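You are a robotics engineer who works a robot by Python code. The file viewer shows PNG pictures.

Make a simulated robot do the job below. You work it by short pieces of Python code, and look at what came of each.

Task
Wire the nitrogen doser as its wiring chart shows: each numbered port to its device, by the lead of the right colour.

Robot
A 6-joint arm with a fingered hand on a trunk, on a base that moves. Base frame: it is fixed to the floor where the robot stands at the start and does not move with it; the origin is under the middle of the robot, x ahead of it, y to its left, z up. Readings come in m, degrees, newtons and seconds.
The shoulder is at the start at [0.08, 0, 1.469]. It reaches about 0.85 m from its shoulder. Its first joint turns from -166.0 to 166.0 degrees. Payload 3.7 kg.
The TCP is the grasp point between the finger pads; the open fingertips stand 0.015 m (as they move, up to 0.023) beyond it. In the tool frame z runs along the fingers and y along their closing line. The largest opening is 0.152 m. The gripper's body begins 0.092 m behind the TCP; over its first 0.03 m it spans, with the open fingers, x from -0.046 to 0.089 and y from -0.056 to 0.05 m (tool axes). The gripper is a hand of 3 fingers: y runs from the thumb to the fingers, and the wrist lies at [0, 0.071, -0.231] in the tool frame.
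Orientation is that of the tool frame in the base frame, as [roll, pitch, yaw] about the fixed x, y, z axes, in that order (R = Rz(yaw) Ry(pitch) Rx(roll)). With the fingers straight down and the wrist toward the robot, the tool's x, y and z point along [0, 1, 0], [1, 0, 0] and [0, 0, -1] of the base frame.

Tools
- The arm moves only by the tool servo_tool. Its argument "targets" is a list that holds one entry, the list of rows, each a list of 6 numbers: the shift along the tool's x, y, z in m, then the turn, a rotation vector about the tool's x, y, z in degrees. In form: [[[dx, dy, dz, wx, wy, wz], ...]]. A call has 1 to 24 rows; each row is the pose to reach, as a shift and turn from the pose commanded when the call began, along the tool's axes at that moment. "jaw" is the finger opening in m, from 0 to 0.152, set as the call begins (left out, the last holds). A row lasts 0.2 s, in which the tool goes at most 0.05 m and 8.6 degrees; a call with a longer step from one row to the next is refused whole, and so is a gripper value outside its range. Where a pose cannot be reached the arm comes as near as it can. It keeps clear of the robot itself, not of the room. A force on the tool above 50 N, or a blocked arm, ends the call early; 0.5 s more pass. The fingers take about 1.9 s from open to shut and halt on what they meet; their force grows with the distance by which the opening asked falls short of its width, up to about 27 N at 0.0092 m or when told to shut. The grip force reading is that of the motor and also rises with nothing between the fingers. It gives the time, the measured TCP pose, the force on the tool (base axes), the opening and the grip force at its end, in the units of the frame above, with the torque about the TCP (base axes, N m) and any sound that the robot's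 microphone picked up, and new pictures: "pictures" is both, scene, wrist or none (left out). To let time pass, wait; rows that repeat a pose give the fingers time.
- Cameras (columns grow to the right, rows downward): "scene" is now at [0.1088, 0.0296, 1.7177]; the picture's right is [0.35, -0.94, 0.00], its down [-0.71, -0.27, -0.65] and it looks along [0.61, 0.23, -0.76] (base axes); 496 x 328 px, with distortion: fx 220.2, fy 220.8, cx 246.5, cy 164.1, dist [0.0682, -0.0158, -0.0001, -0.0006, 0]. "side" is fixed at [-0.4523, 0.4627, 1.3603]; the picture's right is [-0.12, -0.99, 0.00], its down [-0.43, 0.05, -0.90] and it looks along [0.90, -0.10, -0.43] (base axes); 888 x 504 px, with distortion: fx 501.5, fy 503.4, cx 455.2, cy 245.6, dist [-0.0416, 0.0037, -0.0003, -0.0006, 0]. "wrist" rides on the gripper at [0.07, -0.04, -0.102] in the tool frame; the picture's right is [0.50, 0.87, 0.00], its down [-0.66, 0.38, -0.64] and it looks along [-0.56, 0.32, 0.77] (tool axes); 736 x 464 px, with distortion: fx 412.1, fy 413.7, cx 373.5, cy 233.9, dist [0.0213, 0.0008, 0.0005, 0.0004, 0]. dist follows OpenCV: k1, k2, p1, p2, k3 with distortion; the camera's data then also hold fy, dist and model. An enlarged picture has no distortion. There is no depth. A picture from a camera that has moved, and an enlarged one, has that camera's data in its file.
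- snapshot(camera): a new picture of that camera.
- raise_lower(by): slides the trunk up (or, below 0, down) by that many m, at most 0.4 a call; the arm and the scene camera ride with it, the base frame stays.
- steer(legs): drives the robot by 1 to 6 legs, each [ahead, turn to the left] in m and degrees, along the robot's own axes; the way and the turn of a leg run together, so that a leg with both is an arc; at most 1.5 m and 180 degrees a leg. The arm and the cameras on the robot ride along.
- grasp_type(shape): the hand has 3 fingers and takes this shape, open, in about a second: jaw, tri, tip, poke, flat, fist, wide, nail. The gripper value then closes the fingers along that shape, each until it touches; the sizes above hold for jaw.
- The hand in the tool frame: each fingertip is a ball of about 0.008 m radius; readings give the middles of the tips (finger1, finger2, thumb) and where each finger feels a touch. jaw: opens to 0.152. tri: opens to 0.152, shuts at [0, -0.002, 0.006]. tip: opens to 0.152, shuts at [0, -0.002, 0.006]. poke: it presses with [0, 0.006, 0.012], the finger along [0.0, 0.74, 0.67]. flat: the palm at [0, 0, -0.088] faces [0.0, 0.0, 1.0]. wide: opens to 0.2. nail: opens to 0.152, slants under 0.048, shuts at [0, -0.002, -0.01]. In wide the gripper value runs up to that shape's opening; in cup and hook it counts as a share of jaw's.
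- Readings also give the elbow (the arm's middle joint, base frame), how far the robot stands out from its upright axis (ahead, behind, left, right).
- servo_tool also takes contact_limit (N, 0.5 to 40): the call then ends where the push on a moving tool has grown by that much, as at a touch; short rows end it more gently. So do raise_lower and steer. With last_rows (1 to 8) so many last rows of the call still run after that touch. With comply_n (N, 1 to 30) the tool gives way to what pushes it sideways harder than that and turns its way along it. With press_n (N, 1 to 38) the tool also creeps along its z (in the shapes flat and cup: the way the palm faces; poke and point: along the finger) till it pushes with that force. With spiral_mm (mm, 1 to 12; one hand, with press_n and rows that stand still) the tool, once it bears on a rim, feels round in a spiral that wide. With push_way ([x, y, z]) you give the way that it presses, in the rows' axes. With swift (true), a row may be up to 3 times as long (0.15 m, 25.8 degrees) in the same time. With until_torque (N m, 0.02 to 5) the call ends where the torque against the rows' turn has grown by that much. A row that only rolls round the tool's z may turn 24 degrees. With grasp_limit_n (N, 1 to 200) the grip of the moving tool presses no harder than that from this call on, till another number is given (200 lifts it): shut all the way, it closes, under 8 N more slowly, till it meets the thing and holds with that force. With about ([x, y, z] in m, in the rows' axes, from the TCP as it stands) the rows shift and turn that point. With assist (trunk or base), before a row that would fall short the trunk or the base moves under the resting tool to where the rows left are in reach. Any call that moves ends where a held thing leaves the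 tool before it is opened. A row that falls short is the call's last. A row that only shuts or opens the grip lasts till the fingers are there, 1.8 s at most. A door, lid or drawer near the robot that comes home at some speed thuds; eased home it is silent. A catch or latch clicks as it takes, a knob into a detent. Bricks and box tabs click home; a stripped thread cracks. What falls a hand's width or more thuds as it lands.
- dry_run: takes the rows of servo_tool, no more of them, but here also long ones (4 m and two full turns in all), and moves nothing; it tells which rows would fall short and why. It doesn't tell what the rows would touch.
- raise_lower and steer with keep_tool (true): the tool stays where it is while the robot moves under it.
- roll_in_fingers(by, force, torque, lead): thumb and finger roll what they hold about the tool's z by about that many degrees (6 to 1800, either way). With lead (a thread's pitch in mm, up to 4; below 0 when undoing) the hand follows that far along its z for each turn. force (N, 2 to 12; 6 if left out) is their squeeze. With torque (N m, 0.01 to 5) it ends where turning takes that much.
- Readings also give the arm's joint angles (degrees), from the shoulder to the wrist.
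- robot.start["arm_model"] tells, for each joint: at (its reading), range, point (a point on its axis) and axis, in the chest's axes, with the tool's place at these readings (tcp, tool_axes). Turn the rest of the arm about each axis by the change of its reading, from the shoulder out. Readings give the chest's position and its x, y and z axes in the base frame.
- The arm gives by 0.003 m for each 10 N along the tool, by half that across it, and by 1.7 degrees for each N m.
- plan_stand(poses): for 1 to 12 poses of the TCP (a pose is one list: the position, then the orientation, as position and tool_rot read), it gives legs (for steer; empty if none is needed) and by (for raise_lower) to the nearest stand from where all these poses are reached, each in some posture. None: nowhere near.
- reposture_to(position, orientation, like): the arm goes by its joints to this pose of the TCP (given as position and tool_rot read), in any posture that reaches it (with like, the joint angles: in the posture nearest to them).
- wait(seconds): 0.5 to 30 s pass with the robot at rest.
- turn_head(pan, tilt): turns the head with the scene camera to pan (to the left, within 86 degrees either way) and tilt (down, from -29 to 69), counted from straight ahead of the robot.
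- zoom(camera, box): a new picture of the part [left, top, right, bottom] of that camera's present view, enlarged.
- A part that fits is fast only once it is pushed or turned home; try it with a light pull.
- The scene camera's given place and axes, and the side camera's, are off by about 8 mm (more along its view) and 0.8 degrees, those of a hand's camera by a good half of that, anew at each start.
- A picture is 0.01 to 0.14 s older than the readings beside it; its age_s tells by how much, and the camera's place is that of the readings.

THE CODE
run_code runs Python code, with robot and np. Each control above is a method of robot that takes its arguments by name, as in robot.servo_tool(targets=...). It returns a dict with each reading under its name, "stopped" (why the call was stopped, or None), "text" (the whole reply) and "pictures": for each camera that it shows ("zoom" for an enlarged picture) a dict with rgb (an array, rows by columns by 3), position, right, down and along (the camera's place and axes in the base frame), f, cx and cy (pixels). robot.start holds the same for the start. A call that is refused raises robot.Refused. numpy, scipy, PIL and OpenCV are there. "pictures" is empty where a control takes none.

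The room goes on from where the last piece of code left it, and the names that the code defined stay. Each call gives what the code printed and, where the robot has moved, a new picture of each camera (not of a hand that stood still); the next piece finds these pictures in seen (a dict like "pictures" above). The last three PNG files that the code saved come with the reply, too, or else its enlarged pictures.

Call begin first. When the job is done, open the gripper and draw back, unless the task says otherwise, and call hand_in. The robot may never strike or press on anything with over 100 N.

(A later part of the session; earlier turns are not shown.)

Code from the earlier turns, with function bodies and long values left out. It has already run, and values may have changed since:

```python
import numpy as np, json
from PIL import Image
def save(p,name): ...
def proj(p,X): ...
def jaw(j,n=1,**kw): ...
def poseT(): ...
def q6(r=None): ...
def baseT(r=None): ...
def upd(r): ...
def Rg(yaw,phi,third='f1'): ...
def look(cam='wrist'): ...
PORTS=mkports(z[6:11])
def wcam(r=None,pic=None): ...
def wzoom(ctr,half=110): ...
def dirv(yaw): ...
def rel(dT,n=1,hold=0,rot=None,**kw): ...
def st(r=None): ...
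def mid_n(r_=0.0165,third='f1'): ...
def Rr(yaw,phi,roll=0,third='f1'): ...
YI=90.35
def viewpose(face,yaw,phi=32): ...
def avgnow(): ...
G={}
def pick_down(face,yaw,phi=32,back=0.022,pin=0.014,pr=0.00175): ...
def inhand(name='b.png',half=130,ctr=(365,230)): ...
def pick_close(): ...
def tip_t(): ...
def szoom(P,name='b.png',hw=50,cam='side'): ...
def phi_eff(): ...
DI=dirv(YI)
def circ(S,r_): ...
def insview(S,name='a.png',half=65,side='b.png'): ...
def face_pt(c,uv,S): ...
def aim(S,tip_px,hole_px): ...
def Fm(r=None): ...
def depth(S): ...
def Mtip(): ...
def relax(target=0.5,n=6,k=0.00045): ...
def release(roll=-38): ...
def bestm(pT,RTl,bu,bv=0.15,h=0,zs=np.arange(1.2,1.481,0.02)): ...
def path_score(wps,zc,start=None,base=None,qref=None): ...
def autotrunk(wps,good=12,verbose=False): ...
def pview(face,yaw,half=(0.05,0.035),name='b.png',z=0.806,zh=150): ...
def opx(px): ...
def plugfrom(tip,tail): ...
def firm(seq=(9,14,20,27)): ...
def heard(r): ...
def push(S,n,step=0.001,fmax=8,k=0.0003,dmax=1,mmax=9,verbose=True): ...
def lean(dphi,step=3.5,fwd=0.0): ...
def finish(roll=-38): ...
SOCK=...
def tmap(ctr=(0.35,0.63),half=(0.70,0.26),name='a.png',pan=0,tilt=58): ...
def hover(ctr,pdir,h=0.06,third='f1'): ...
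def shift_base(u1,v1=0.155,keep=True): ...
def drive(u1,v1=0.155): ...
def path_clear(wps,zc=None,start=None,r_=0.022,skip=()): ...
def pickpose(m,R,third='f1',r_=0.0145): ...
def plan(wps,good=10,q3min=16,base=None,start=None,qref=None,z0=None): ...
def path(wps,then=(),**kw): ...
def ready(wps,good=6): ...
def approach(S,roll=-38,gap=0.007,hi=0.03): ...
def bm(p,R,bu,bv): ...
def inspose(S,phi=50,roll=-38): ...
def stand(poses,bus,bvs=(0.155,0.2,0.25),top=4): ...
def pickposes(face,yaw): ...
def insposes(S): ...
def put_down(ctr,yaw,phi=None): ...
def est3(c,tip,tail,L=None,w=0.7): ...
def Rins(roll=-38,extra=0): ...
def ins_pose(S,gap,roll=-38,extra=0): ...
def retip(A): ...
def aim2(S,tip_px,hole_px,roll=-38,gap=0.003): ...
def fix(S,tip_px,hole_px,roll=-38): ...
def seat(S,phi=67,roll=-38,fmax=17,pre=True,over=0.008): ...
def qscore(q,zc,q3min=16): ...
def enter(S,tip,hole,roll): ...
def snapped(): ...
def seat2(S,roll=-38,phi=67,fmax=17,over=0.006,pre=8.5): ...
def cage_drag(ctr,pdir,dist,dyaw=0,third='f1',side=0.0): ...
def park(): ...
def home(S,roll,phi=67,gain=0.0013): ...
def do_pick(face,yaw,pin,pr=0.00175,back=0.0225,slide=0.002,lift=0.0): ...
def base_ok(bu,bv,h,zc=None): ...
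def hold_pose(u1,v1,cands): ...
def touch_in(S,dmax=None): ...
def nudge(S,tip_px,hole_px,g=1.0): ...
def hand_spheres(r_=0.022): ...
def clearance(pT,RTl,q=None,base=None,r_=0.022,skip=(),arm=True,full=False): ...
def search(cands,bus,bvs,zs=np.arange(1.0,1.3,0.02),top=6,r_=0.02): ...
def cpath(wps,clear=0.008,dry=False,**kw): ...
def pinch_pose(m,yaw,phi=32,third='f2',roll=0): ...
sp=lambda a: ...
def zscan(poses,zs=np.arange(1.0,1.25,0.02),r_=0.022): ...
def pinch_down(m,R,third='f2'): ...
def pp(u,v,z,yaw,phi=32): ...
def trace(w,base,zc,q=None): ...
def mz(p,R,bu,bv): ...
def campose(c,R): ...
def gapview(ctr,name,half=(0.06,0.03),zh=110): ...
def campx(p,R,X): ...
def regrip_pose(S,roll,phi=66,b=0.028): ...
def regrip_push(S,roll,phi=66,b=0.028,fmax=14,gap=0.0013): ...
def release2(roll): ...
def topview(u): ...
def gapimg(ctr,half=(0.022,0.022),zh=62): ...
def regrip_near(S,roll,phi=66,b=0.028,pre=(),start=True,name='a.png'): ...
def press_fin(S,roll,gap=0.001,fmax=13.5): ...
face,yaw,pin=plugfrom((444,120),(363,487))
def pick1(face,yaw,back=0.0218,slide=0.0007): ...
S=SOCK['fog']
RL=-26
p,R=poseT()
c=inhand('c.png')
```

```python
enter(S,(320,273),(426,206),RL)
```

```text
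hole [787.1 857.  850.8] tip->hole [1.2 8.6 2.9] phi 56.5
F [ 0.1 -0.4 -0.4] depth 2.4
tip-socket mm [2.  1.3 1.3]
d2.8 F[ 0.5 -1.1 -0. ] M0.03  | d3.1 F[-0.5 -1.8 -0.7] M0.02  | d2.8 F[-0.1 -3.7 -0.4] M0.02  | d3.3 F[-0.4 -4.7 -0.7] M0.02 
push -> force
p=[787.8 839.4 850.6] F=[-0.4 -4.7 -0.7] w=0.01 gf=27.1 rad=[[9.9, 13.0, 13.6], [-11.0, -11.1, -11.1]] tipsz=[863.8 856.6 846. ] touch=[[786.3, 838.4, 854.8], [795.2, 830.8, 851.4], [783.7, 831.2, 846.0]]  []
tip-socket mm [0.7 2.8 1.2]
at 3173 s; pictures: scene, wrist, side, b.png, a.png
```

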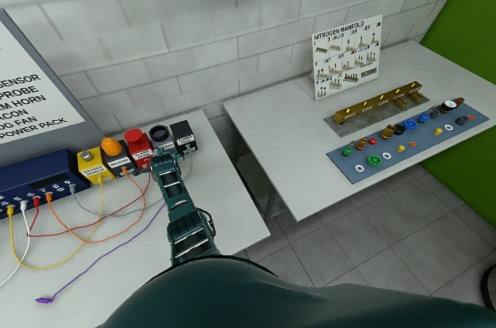

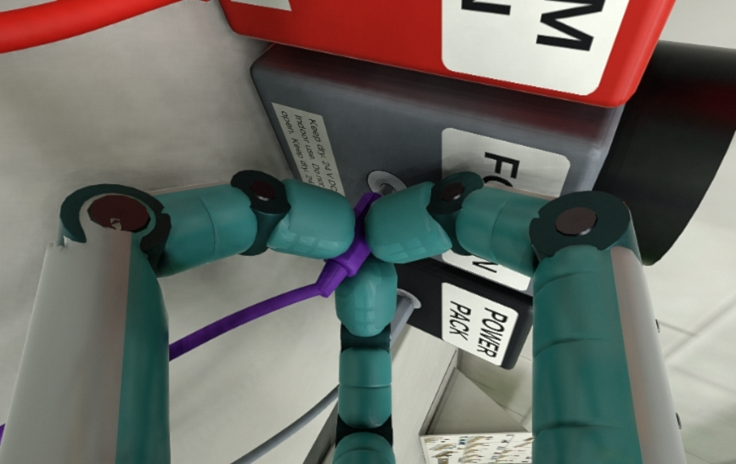

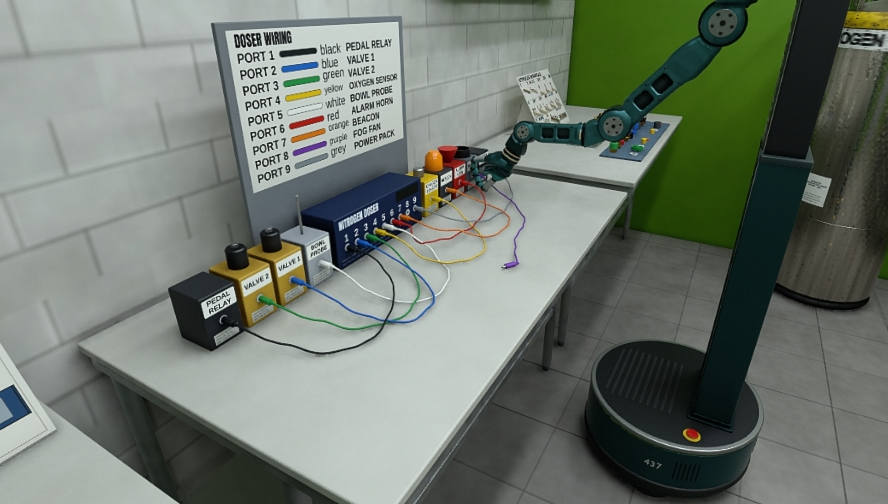

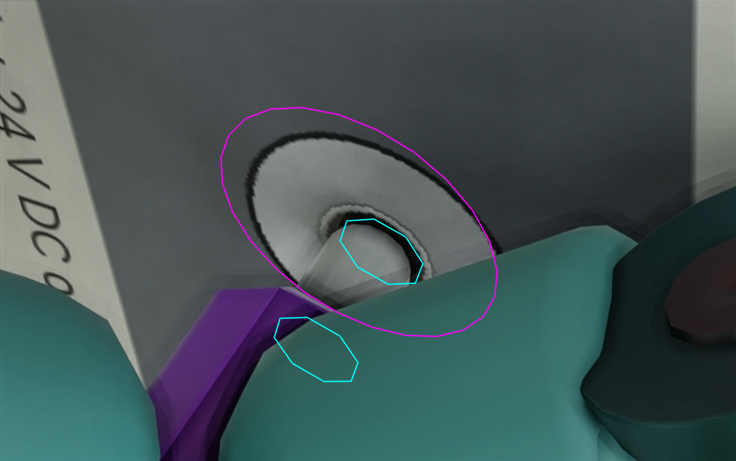

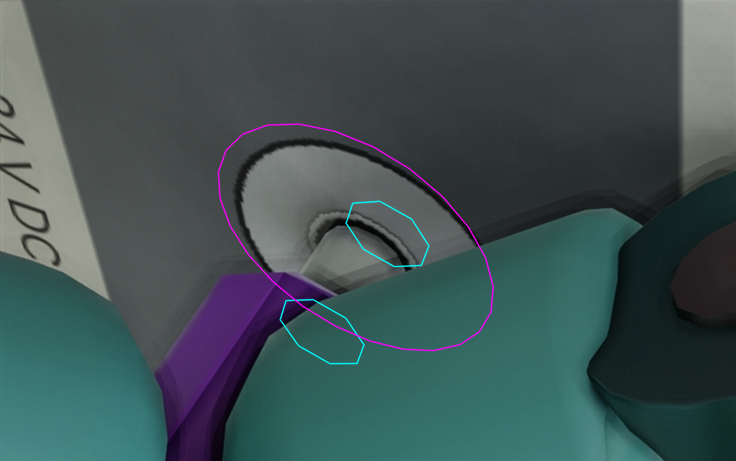

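```python
def finish(roll=-38):
    res=push(S,10,fmax=13.5,mmax=0.3,k=0.00012,dmax=G['pin']+0.009); st()
    relax(target=0.0)
    for i in range(3):
        r=rel(-0.0005*DI,hold=3)
        if Fm()@DI>1.8: break
    print('pull',Fm().round(1),round(depth(S)*1000,1),heard(r)); relax(target=0.0); release2(roll)
    zp=wzoom(proj(wcam(look()),S)[0],120); save(zp,'a.png')
ok=home(S,RL,phi=68); print(ok)
```

```text
d4.6 F[-0.1 -5.5 -0.1] M0.03  | d4.6 F[-0.4 -5.5 -0.6] M0.03  | d4.9 F[-0.3 -6.4 -0. ] M0.01  | d6.0 F[ 0.2 -8.2  0.6] M0.05  | d6.2 F[ 0.5 -9.   0.6] M0.02 
push -> force
d6.7 F[ -0.1 -10.1   1.1] M0.03 
push -> force
lean F[ 0.9 -9.5 -1. ]  phi 59.0
lean F[ 0.8 -9.2 -1. ]  phi 61.5
lean F[ 0.  -8.6 -0.8]  phi 64.0
lean F[ 1.5 -7.6 -1.6]  phi 66.5
lean F[ 1.2 -7.2 -2.2]  phi 68.0
d8.6 F[ 1.2 -6.8 -2. ] M0.00  | d9.3 F[ 0.5 -8.6 -1.2] M0.03  | d11.0 F[ 0.9 -8.8 -0.6] M0.03 heard: snap
push -> heard
SNAP
d11.5 F[ 1.7 -8.7 -1.3] M0.02  | d11.3 F[ 1.6 -9.3 -1.3] M0.04  | d11.5 F[  1.2 -11.    0.2] M0.04  | d11.6 F[  0.6 -13.2   0.8] M0.06  | d11.7 F[  0.4 -14.6  -0. ] M0.01 
push -> force
p=[788.9 847.8 848.2] F=[  0.4 -14.6  -0. ] w=0.0114 gf=26.6 rad=[[9.6, 14.0, 12.6], [-12.3, -12.6, -12.2]] tipsz=[860.5 851.5 842.4] touch=[[787.3, 845.7, 852.6], [797.1, 839.7, 848.3], [785.1, 838.2, 843.6]]  []
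relaxed F [ 0.2 -0.   0.2] M [-0.04 -0.05 -0.04] d 11.9
pull [-0.8  2.4 -0.4] 11.9 []
relaxed F [-0.6  0.2  0.1] M [-0.   -0.01 -0.02] d 11.8
p=[788.2 848.  850.5] F=[-0.  -0.2  0.3] w=0.0187 gf=0.2 rad=[[16.9, 17.0, 18.0], [-10.0, -10.1, -9.9]] tipsz=[867.7 853.6 839.5] touch=None  []
p=[788.7 826.6 850.4] F=[ 0.8 -0.4 -0.4] w=0.0185 gf=0.1 rad=[[16.9, 17.0, 18.0], [-10.0, -10.1, -9.9]] tipsz=[867.6 853.5 839.4] touch=None  []
p=[782.8 807.9 872.9] F=[ 0.3 -0.5 -0.3] w=0.0245 gf=0.0 rad=[[20.2, 19.9, 21.2], [-10.2, -10.8, -9.9]] tipsz=[892.9 875.9 859.6] touch=None  []
p=[778.3 798.8 923.1] F=[-0.5  0.1  0.4] w=0.0245 gf=0.0 rad=[[20.2, 19.9, 21.2], [-10.2, -10.8, -9.9]] tipsz=[943.1 926.1 909.8] touch=None  []
True
at 3221 s; pictures: scene, wrist, side, a.png
```

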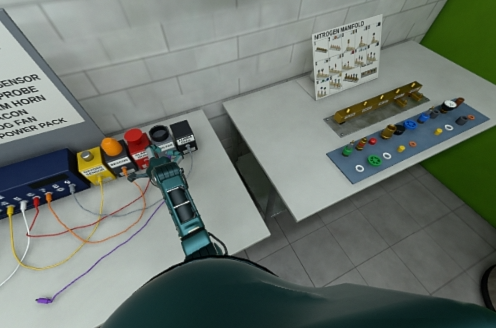

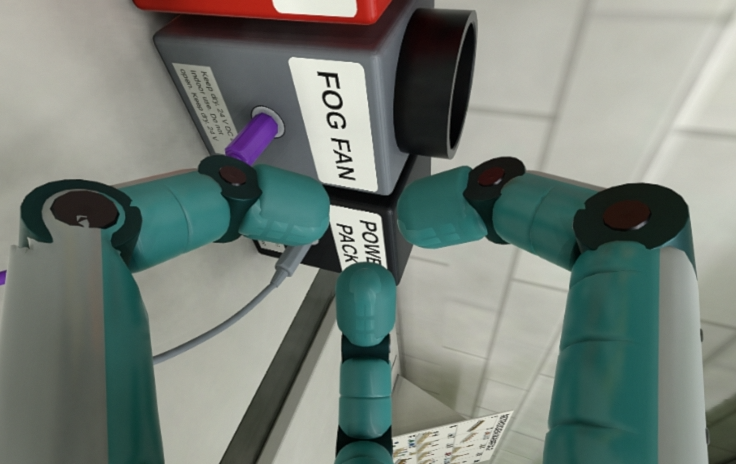

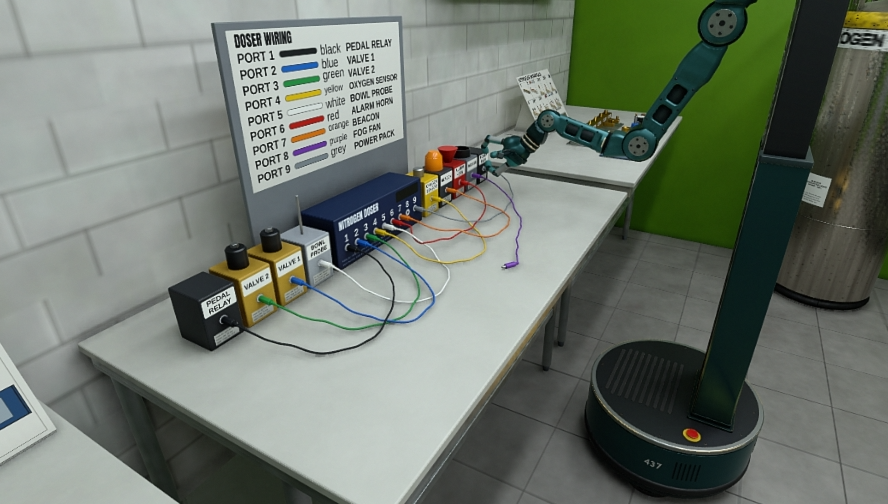

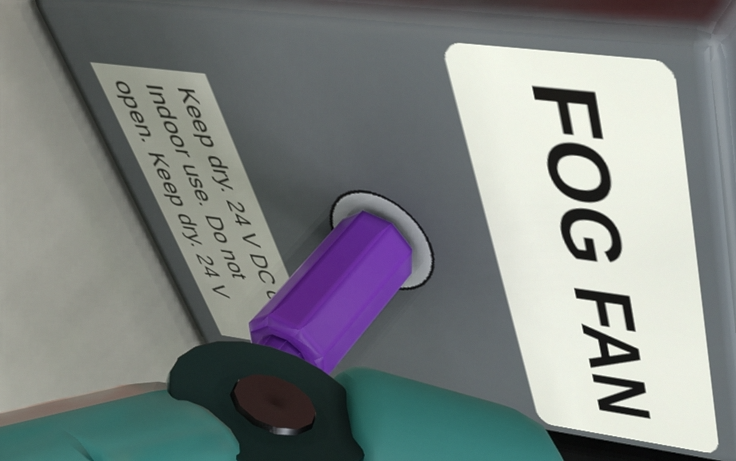

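```python
ims=[]
p0,R0=poseT(); cpath([(np.array([p0[0],0.79,1.0]),Rr(100,45,-10))])
for k in ['horn','fog','power']:
    w=[campose([SOCK[k][0]+0.02,0.842,1.14],Rr(105,32,8))]; s=plan(w,clear=0.008)[0]; print(k,s)
    if s>2: cpath(w,contact_limit=5); ims.append(gapimg(SOCK[k]))
Image.fromarray(np.hstack(ims)).save('a.png')
```

```text
horn -99.0
fog -99.0
power -99.0
Traceback (most recent call last):
  File "code313", line 6, in <module>
    Image.fromarray(np.hstack(ims)).save('a.png')
                    ~~~~~~~~~^^^^^
ValueError: need at least one array to concatenate
at 3223 s; pictures: scene, wrist, side
```

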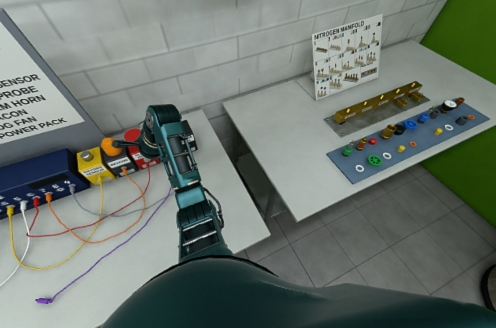

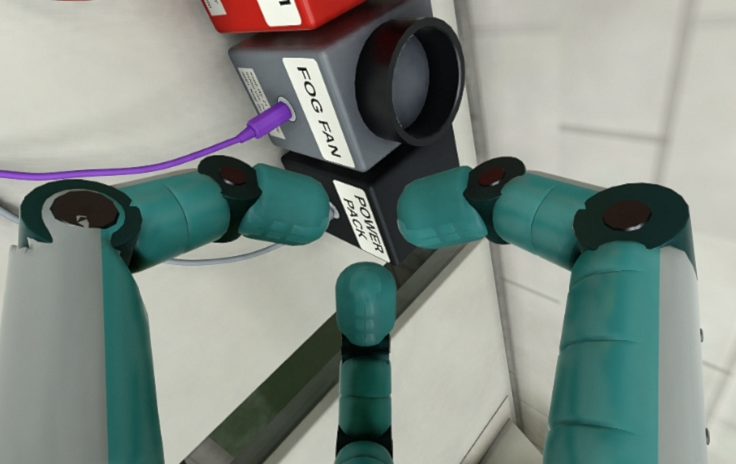

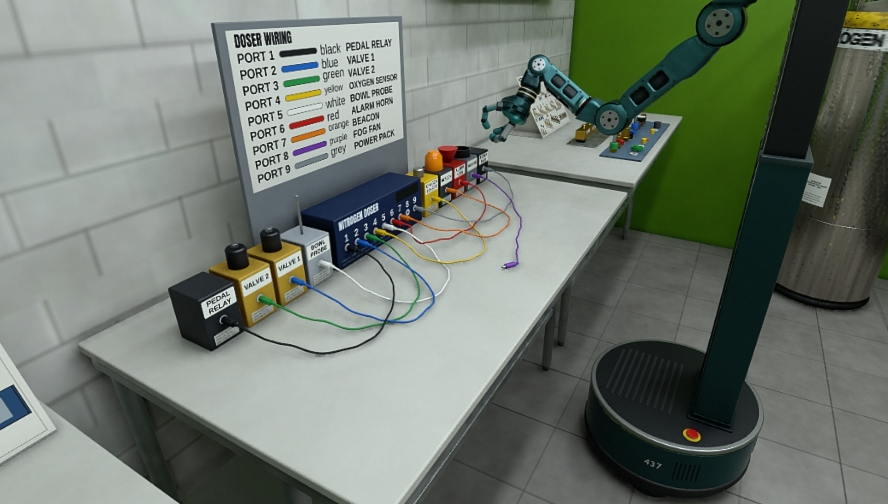

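```python
cpath([([0.78,0.76,1.04],Rr(100,45,-5))]); r=upd(robot.steer(legs=[[0.09,0]])); print(baseT())
for k in ['horn','fog','power']:
    w=[campose([SOCK[k][0]+0.02,0.842,1.14],Rr(105,34,8))]; s=plan(w,clear=0.008)[0]; print(k,s)
    if s>2: cpath(w,contact_limit=5); ims.append(gapimg(SOCK[k]))
Image.fromarray(np.hstack(ims)).save('a.png')
```

```text
(np.float64(0.8095552768566876), np.float64(0.2005977410478294), np.float64(-0.6000000000000014))
horn 8.932704130505215
fog 7.450192295369263
power 7.124266974214962
at 3239 s; pictures: scene, wrist, side, a.png
```

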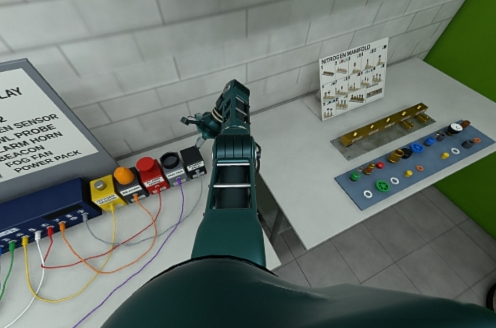

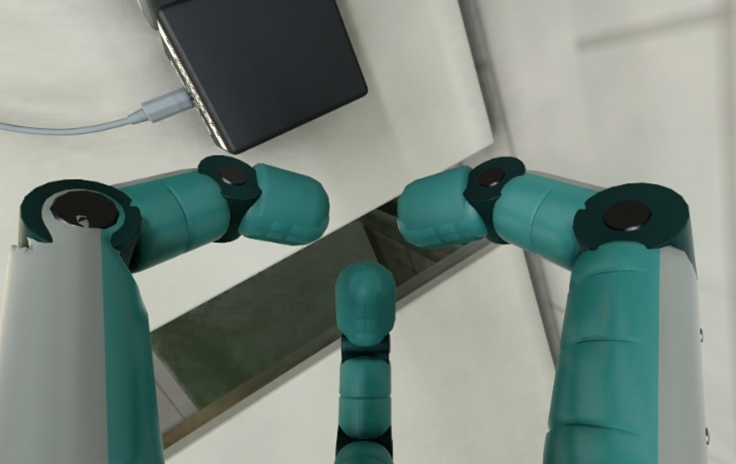

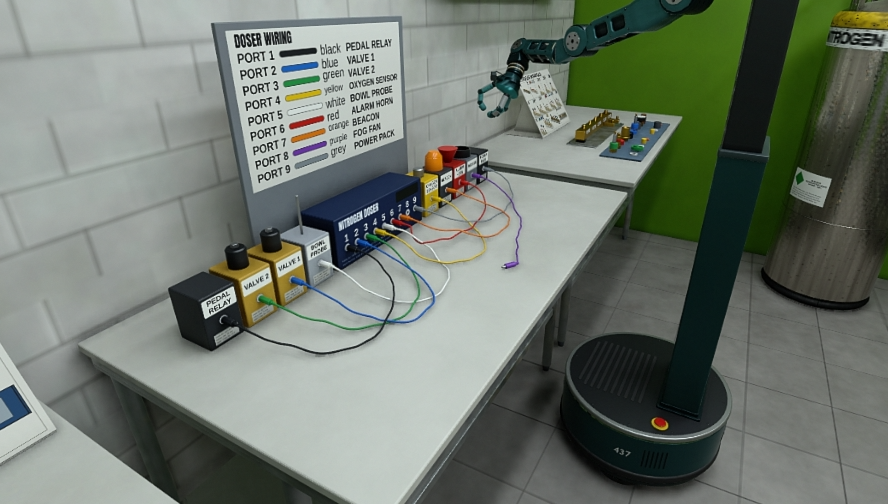

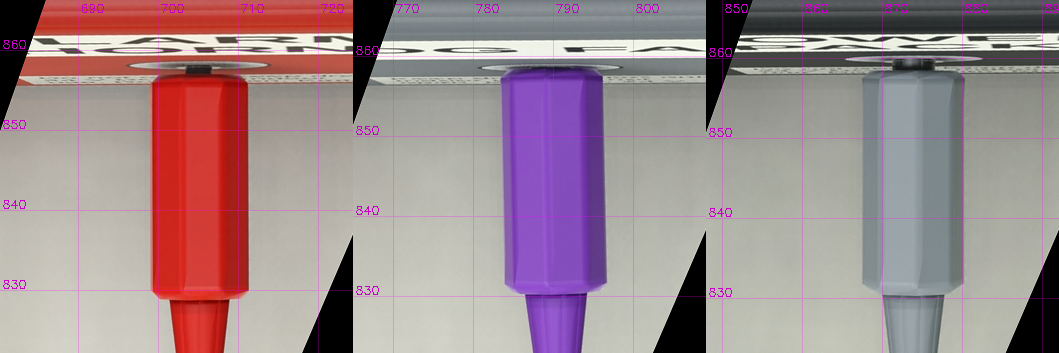

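```python
S=np.array([0.8715,0.8578,0.8502]); regrip_near(S,-26,pre=[([0.88,0.78,1.0],Rr(YI,48,-10))])
```

```text
p=[871.1 829.8 850.7] F=[-0.3 -0.1 -0.1] w=0.0233 gf=0.1 rad=[[20.1, 19.7, 20.1], [-10.0, -9.2, -10.8]] tipsz=[870.8 854.5 838.6] touch=None  []
at 3255 s; pictures: scene, wrist, side, a.png
```

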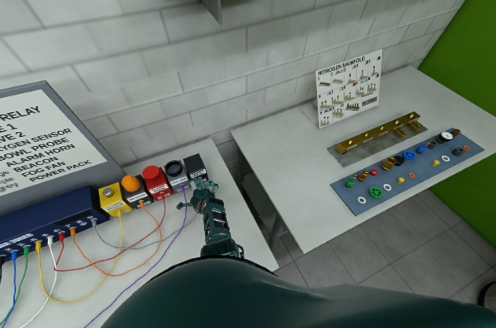

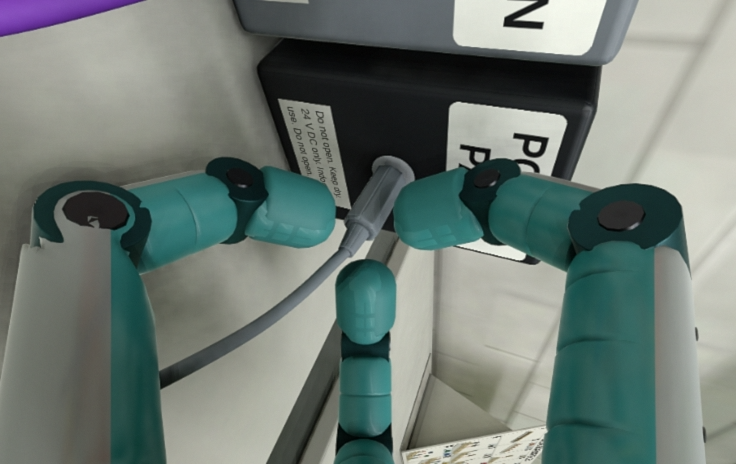

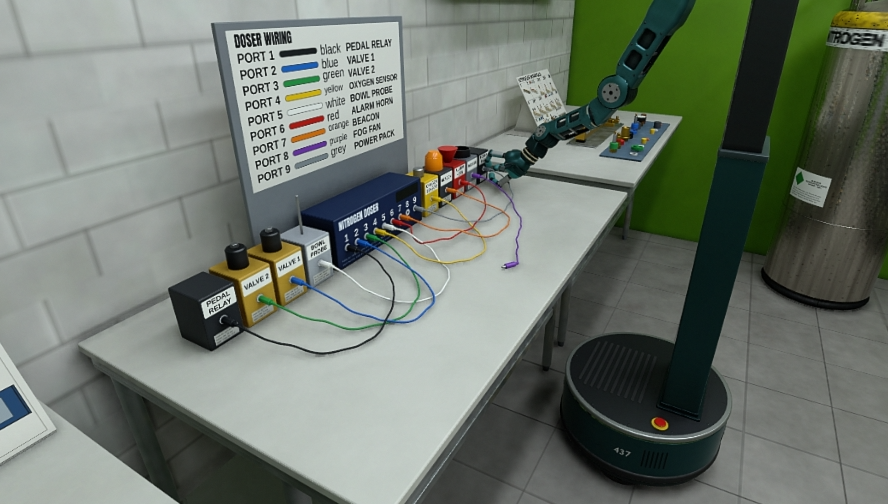

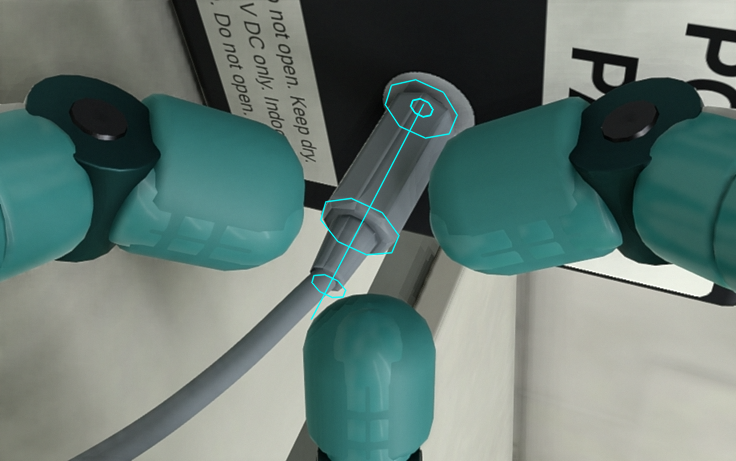

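```python
press_fin(S,-26,gap=0.0014,fmax=14)
S=np.array([0.7028,0.8568,0.8500]); p0,R0=poseT(); regrip_near(S,-26,pre=[(p0+[-0.03,-0.01,0.01],R0)])
```

```text
p=[871.8 840.8 851.8] F=[ 0.2 -0.7 -0.2] w=0.0097 gf=14.0 rad=[[7.1, 15.5, 12.7], [-14.5, -9.6, -10.2]] tipsz=[862.6 854.8 845.9] touch=[[870.1, 832.9, 853.9], [880.0, 834.0, 849.2], [869.0, 834.6, 846.2]]  []
relaxed F [ 0.3 -1.3 -0.2] M [-0.02  0.03 -0.01] d 7.6
d7.0 F[ 1.  -3.4  0. ] M0.04  | d7.0 F[ 0.5 -4.6  0.2] M0.02  | d7.2 F[ 1.4 -6.9  0. ] M0.01  | d7.2 F[ 1.5 -6.8  0.2] M0.01  | d7.6 F[ 1.3 -8.2  0.1] M0.05  | d6.9 F[ 0.5 -9.   0.4] M0.03  | d6.9 F[ 0.4 -9.5 -0. ] M0.03  | d7.1 F[ -0.3 -11.1   0.2] M0.06  | d7.4 F[  0.6 -11.7   0. ] M0.02  | d8.3 F[  0.6 -13.7   0.3] M0.04  | d9.4 F[  0.6 -14.7   0.3] M0.03 
push -> force
relaxed F [ 1.6 -1.1  0.4] M [-0.03  0.03  0.03] d 9.1
pull [ 1.   1.5 -0. ] 8.7 []
relaxed F [ 0.6  0.3 -0.2] M [-0.07  0.01  0.02] d 8.7
p=[870.9 842.5 851.7] F=[-0.2 -0.4 -0.4] w=0.0185 gf=0.1 rad=[[15.6, 18.7, 17.8], [-11.2, -9.7, -9.7]] tipsz=[868.5 855.2 841.2] touch=None  []
p=[871.8 819.8 852.1] F=[ 0.1 -0.  -0.2] w=0.0185 gf=0.1 rad=[[18.1, 18.7, 17.8], [-9.9, -9.7, -9.7]] tipsz=[870.4 855.6 841.6] touch=None  []
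p=[867.1 802.3 873.6] F=[-0.3 -0.6  0.7] w=0.0239 gf=0.0 rad=[[20.2, 22.5, 21.1], [-10.5, -8.8, -9.0]] tipsz=[893.9 875.5 860.1] touch=None  []
p=[861.9 792.  923.3] F=[ 0.   0.8 -0.1] w=0.0239 gf=0.0 rad=[[20.2, 22.5, 21.1], [-10.5, -8.8, -9.0]] tipsz=[943.6 925.2 909.8] touch=None  []
p=[702.2 829.4 851.8] F=[-0.4  0.8  0.6] w=0.0234 gf=0.0 rad=[[20.6, 20.9, 20.0], [-10.2, -9.4, -8.9]] tipsz=[872.8 855.1 839.1] touch=None  []
at 3309 s; pictures: scene, wrist, side, a.png
```

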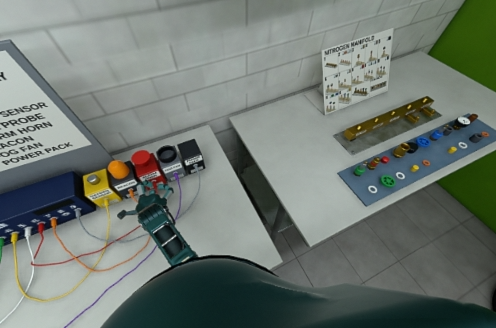

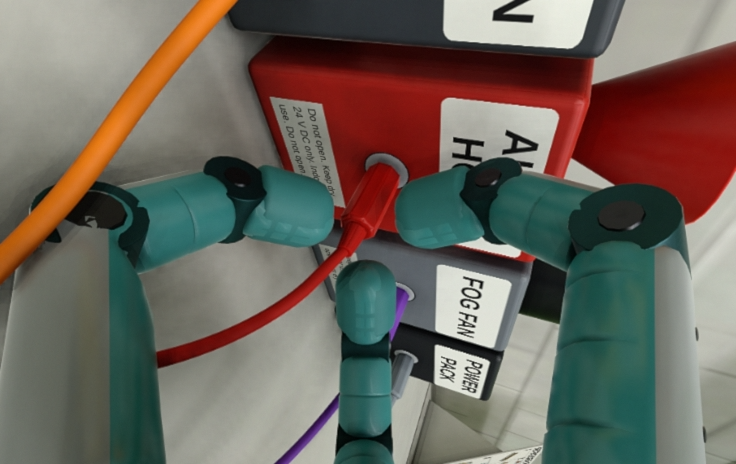

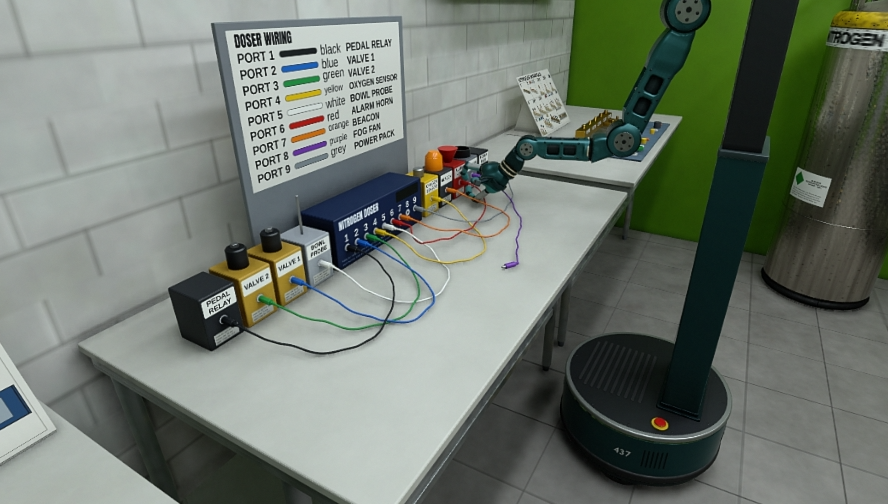

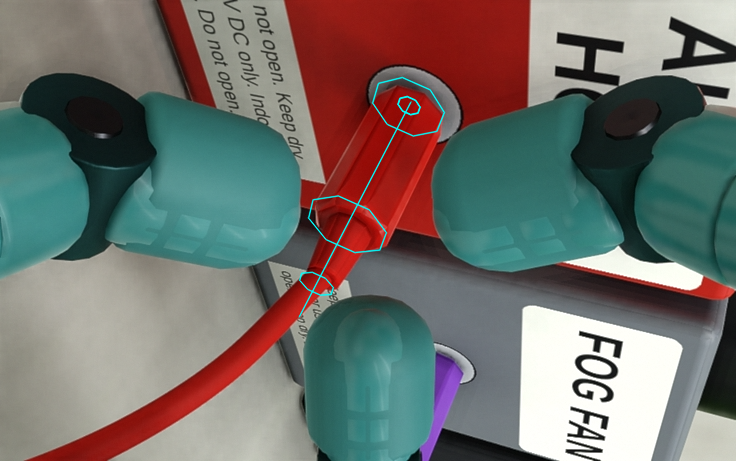

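```python
press_fin(S,-26,gap=0.0011,fmax=14)
ims=[]; p0,R0=poseT(); cpath([(np.array([p0[0],0.79,1.02]),Rr(100,45,-10))])
for k in ['horn','fog','power']:
    w=[campose([SOCK[k][0]+0.02,0.842,1.14],Rr(105,34,8))]; s=plan(w,clear=0.008)[0]
    if s>2: cpath(w,contact_limit=5); ims.append(gapimg(SOCK[k]))
Image.fromarray(np.hstack(ims)).save('b.png')
park(); tmap((0.55,0.63),(0.42,0.26),'a.png',pan=35,tilt=58)
```

```text
p=[702.7 839.5 852.3] F=[-0.1 -0.4  0.1] w=0.0108 gf=21.1 rad=[[8.5, 13.2, 13.3], [-13.4, -10.6, -10.9]] tipsz=[864.4 856.  846. ] touch=[[702.1, 834.4, 857.1], [709.4, 830.1, 851.9], [698.3, 830.3, 846.9]]  []
relaxed F [-0.1 -0.4  0.1] M [-0.05 -0.02  0.02] d 7.9
d8.1 F[ 1.1 -2.2  0.3] M0.03  | d8.1 F[ 0.5 -4.   0.4] M0.01  | d8.1 F[ 0.2 -4.1  0.4] M0.01  | d8.2 F[ 1.  -5.9  0.1] M0.02  | d8.4 F[ 0.8 -7.8  1. ] M0.01  | d9.8 F[ 0.2 -9.1  0.6] M0.03  | d11.5 F[ 0.2 -9.9  0.8] M0.01  | d11.5 F[  0.9 -11.5   1. ] M0.03  | d11.6 F[ -0.  -12.6   0.2] M0.06  | d11.8 F[ -0.8 -14.    1.2] M0.03 
push -> force
relaxed F [ 0.4 -0.7  0.2] M [ 0.05 -0.01  0.04] d 11.1
pull [-0.2  2.8 -0.1] 10.9 []
relaxed F [ 0.2  0.5 -0.2] M [0.04 0.04 0.02] d 10.9
p=[701.6 842.5 853. ] F=[ 0.2 -0.2 -0.2] w=0.0182 gf=0.1 rad=[[16.0, 17.0, 16.6], [-10.8, -10.1, -10.4]] tipsz=[870.1 856.3 843.1] touch=None  []
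p=[702.  820.4 852.3] F=[ 0.1 -0.3  0.6] w=0.0182 gf=0.1 rad=[[16.3, 17.0, 16.6], [-9.5, -10.1, -10.4]] tipsz=[868.8 855.6 842.4] touch=None  []
p=[697.9 802.  875.7] F=[ 0.5 -0.  -0.8] w=0.025 gf=0.1 rad=[[21.0, 21.8, 21.7], [-9.8, -9.5, -10.2]] tipsz=[896.5 879.7 862.2] touch=None  []
p=[693.9 789.5 924.1] F=[-0.8  0.3  0. ] w=0.025 gf=0.0 rad=[[21.0, 21.8, 21.7], [-9.8, -9.5, -10.2]] tipsz=[944.9 928.1 910.6] touch=None  []
at 3369 s; pictures: scene, wrist, side, b.png, a.png
```

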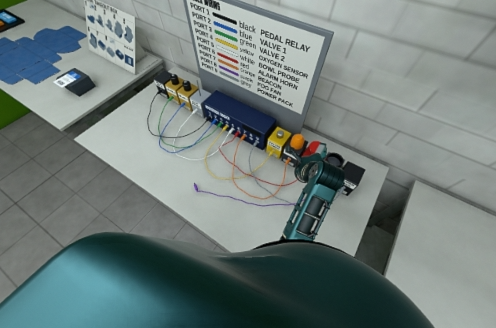

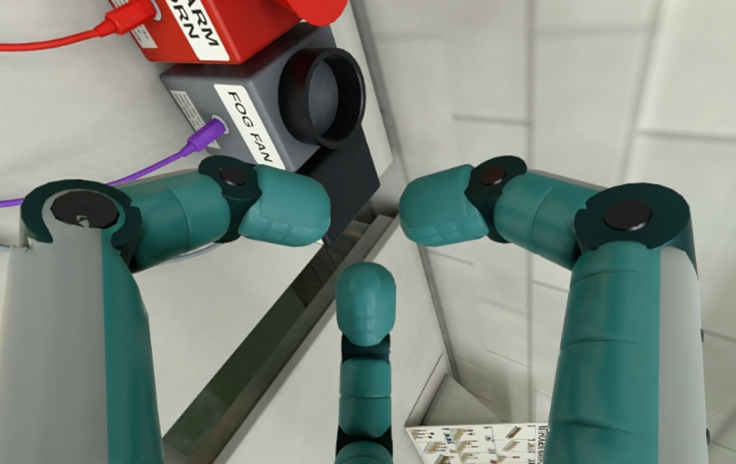

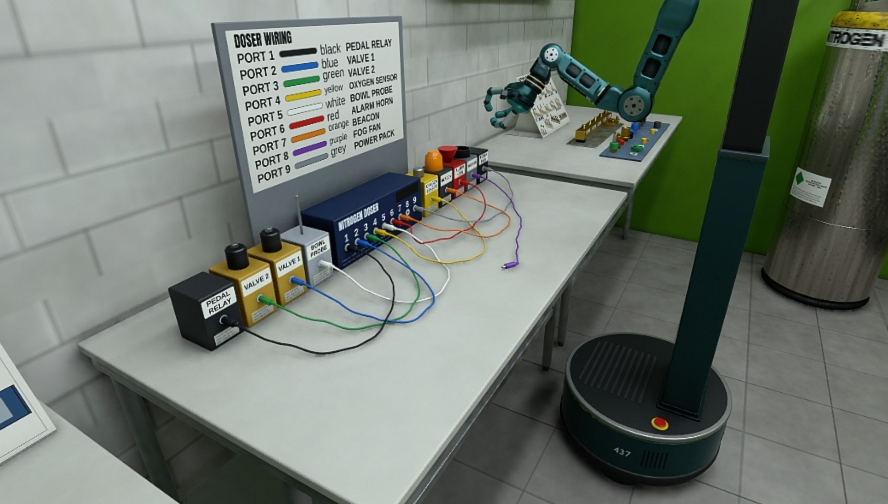

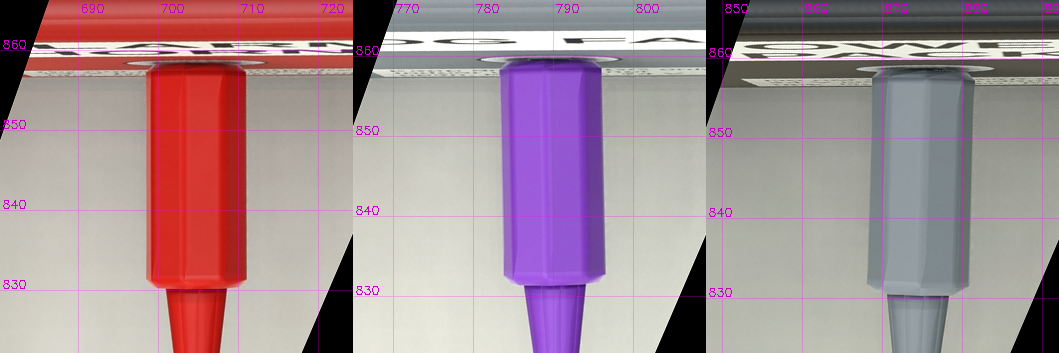

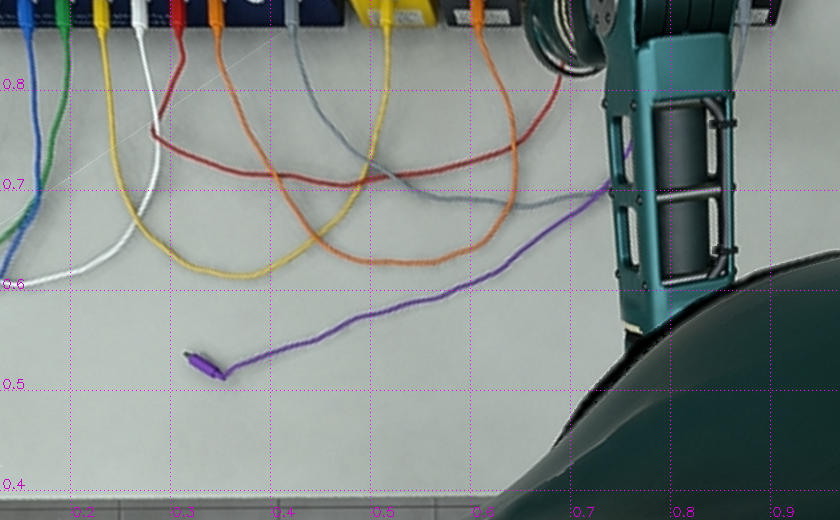

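```python
face=np.array([0.325,0.526,0.806]); yaw=145; S=np.array(PORTS[7])
b=stand(pickposes(face,yaw)+insposes(S)+[inspose(S,45)],np.arange(0.35,0.80,0.05),(0.05,0.10,0.13,0.155,0.2),top=6)
drive(b[1],b[2])
vp=viewpose(face,yaw); cpath([(np.array([face[0]+0.03,0.64,0.95]),Rg(125,42)),vp]); jaw(0.028,grasp_limit_n=5); cz=pview(face,yaw)
```

```text
(31, 0.7, 0.2, [43, 34, 34, 42, 31])
(30, 0.65, 0.2, [37, 30, 40, 45, 34])
(28, 0.65, 0.155, [36, 28, 36, 41, 30])
(26, 0.65, 0.13, [37, 27, 32, 37, 26])
(25, 0.6, 0.2, [32, 25, 41, 48, 37])
(25, 0.7, 0.155, [38, 33, 30, 37, 25])
t=3378.9 T=[0.6427 0.7711 1.0602] F=[-0.1  0.3 -0.2] w=0.025 gf=0.0 J=[-5.6, 8.4, 0.0, 112.8, 20.9, -92.9, 45.4] [ 0.7    0.197 -0.5  ]
at 3384 s; pictures: scene, wrist, side, b.png
```

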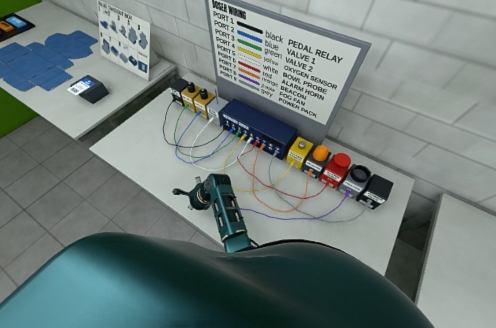

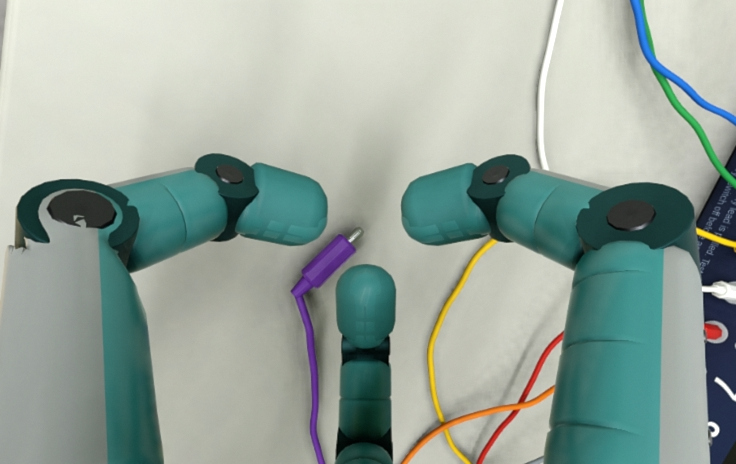

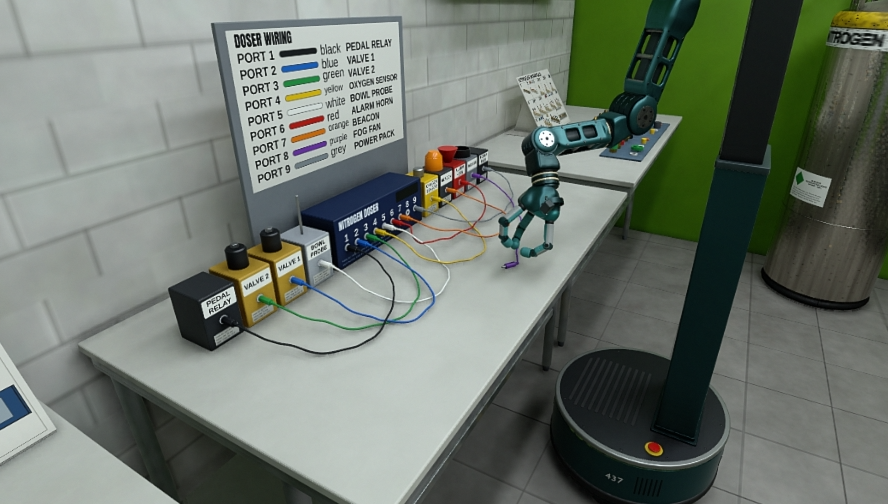

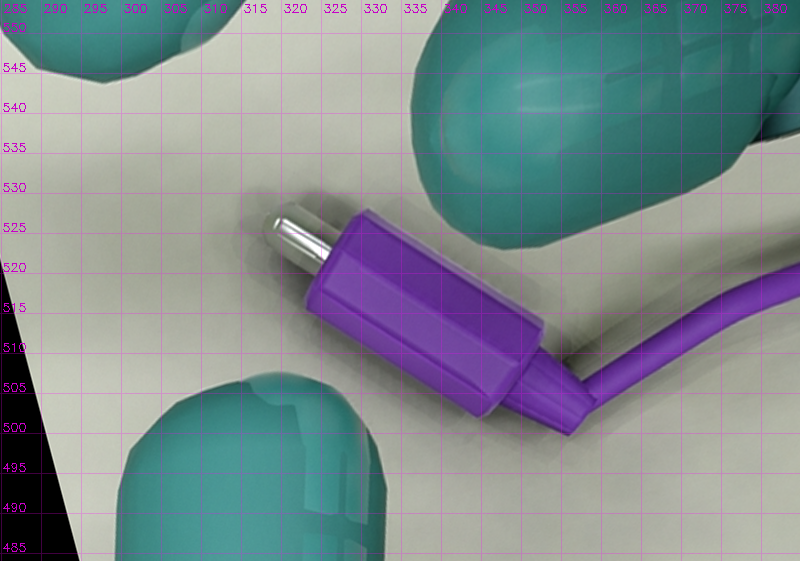

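```python
face,yaw,pin=plugfrom((269,216),(583,418)); pick1(face,yaw)
```

```text
face [0.3257 0.5224 0.    ] yaw 147.24633285968036 pin 0.008670386756486133
p=[333.4 514.7 807.5] F=[-0.2  0.7  3.4] w=0.027 gf=0.1 rad=[[22.2, 22.1, 22.4], [-9.9, -9.8, -10.0]] tipsz=[827.7 810.1 809.9] touch=[None, [377.0, 532.9, 801.8], [336.3, 466.7, 800.8]]  []
planned face [0.3263 0.522 ] centred face [0.3255 0.5196] tips z [0.8277 0.8101 0.8099]
effective back 23.2 side -2.5
at 3389 s; pictures: scene, wrist, side, a.png
```

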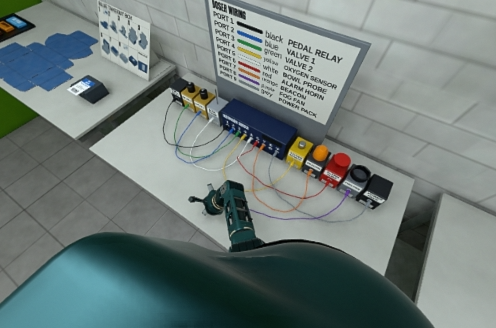

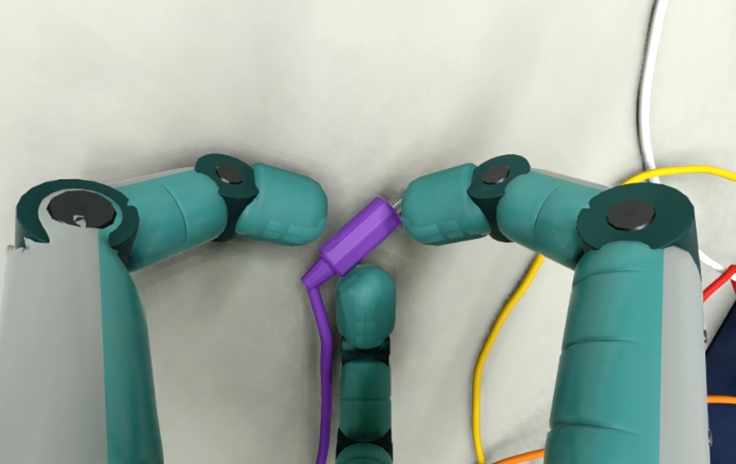

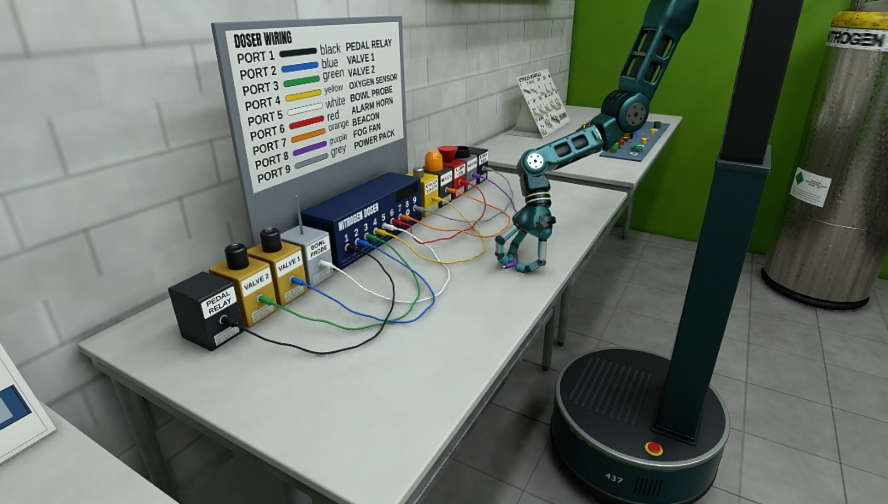

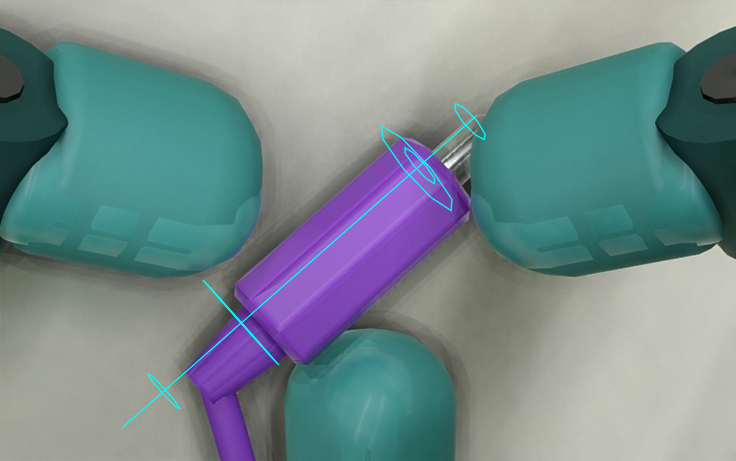

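```python
r=rel([0,0,0.004],n=2,hold=1); r=rel(0.0013*dirv(yaw)-0.0023*dirv(yaw+90),n=1,hold=2)
r=rel([0,0,-0.008],n=6,contact_limit=3); Rn=poseT()[1]
r=upd(robot.servo_tool(targets=[[[0,0,0,0,0,0]]*3],press_n=4,push_way=list(map(float,Rn.T@[0,0,-1])),pictures='wrist')); st()
p,Rn=avgnow(); mm=p+Rn@mid_n(0.0145); f0=np.array([face[0],face[1],0]); print('effective back',round((f0-mm)@dirv(yaw)*1000,1),'side',round((f0-mm)@dirv(yaw+90)*1000,1))
c=inhand('a.png')
```

```text
p=[333.9 516.  806.3] F=[0.2 0.3 3.2] w=0.027 gf=0.0 rad=[[22.2, 22.1, 22.4], [-9.9, -9.8, -10.0]] tipsz=[826.5 808.9 808.7] touch=[None, [376.6, 534.3, 798.4], [336.6, 469.0, 799.8]]  []
effective back 22.4 side -0.5
at 3392 s; pictures: scene, wrist, side, a.png
```

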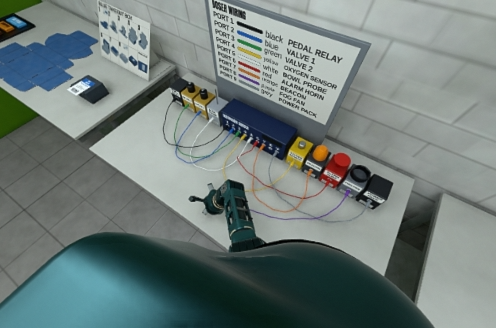

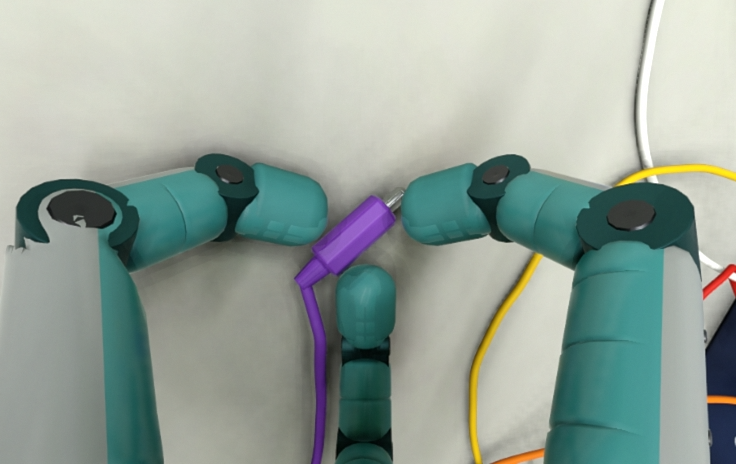

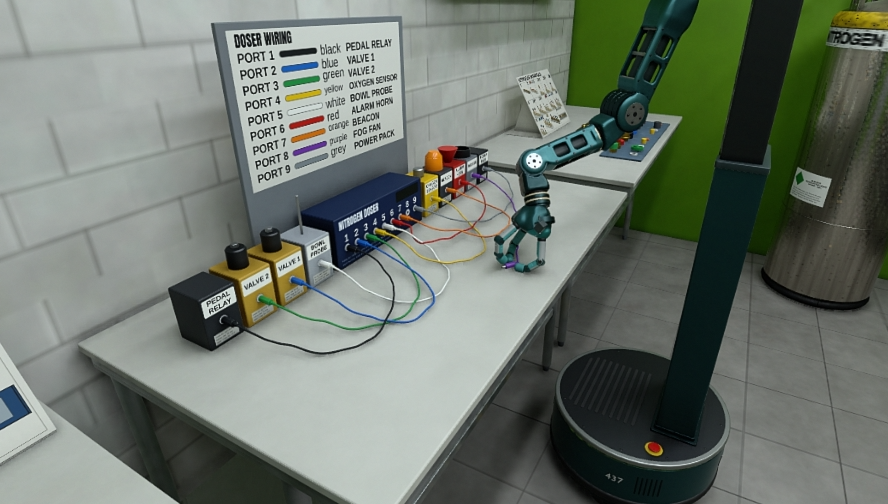

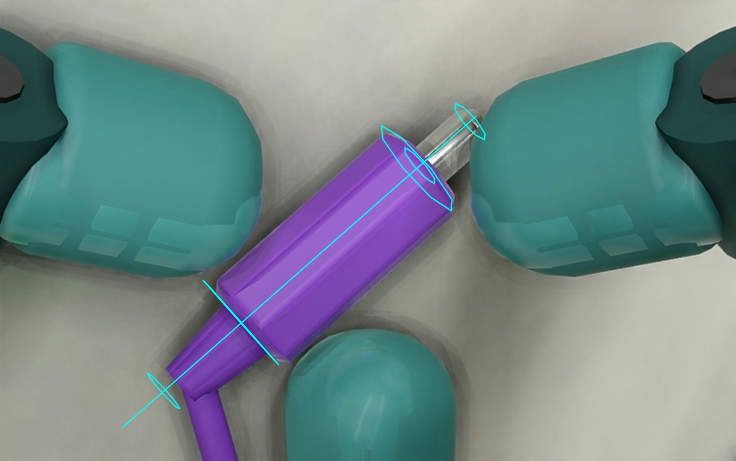

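```python
pick_close(); firm(); RL=-38
p,R=poseT(); path([(p+[0.03,0.02,0.05],R),([0.40,0.65,0.90],Rr(115,45,-10)),([0.408,0.75,0.90],Rr(YI,52,-30))],ds=0.02,da=5); st(); c=inhand('c.png')
```

```text
p=[334.7 517.3 805.2] F=[0.9 0.1 6.2] w=0.0137 gf=5.2 rad=[[10.2, 14.8, 14.9], [-10.9, -11.0, -10.7]] tipsz=[819.9 810.5 810.4] touch=[[333.5, 517.8, 811.7], [346.6, 517.2, 804.4], [341.0, 506.2, 806.8]]  []
p=[334.4 517.4 819.3] F=[-0.2  0.4 -0.5] w=0.0133 gf=3.2 rad=[[12.7, 14.8, 14.9], [-8.7, -11.0, -10.7]] tipsz=[833.4 824.6 824.6] touch=[[331.0, 519.1, 825.3], [346.4, 516.6, 821.5], [340.1, 506.8, 820.4]]  []
p=[334.1 515.9 819.5] F=[ 0.  -0.1 -0.1] w=0.0113 gf=19.0 rad=[[8.8, 14.4, 13.5], [-11.8, -10.4, -11.8]] tipsz=[834.1 824.6 826. ] touch=[[332.1, 513.2, 824.8], [344.9, 516.4, 821.7], [339.8, 505.7, 823.4]]  []
p=[408.7 752.1 900.1] F=[-0.5  0.4  0. ] w=0.0068 gf=18.3 rad=[[2.0, 15.1, 12.7], [-17.0, -9.0, -9.8]] tipsz=[910.6 905.5 895.5] touch=[[407.4, 738.9, 901.4], [414.6, 743.4, 899.2], [405.1, 741.2, 895.1]]  []
at 3407 s; pictures: scene, wrist, side, b.png, c.png
```

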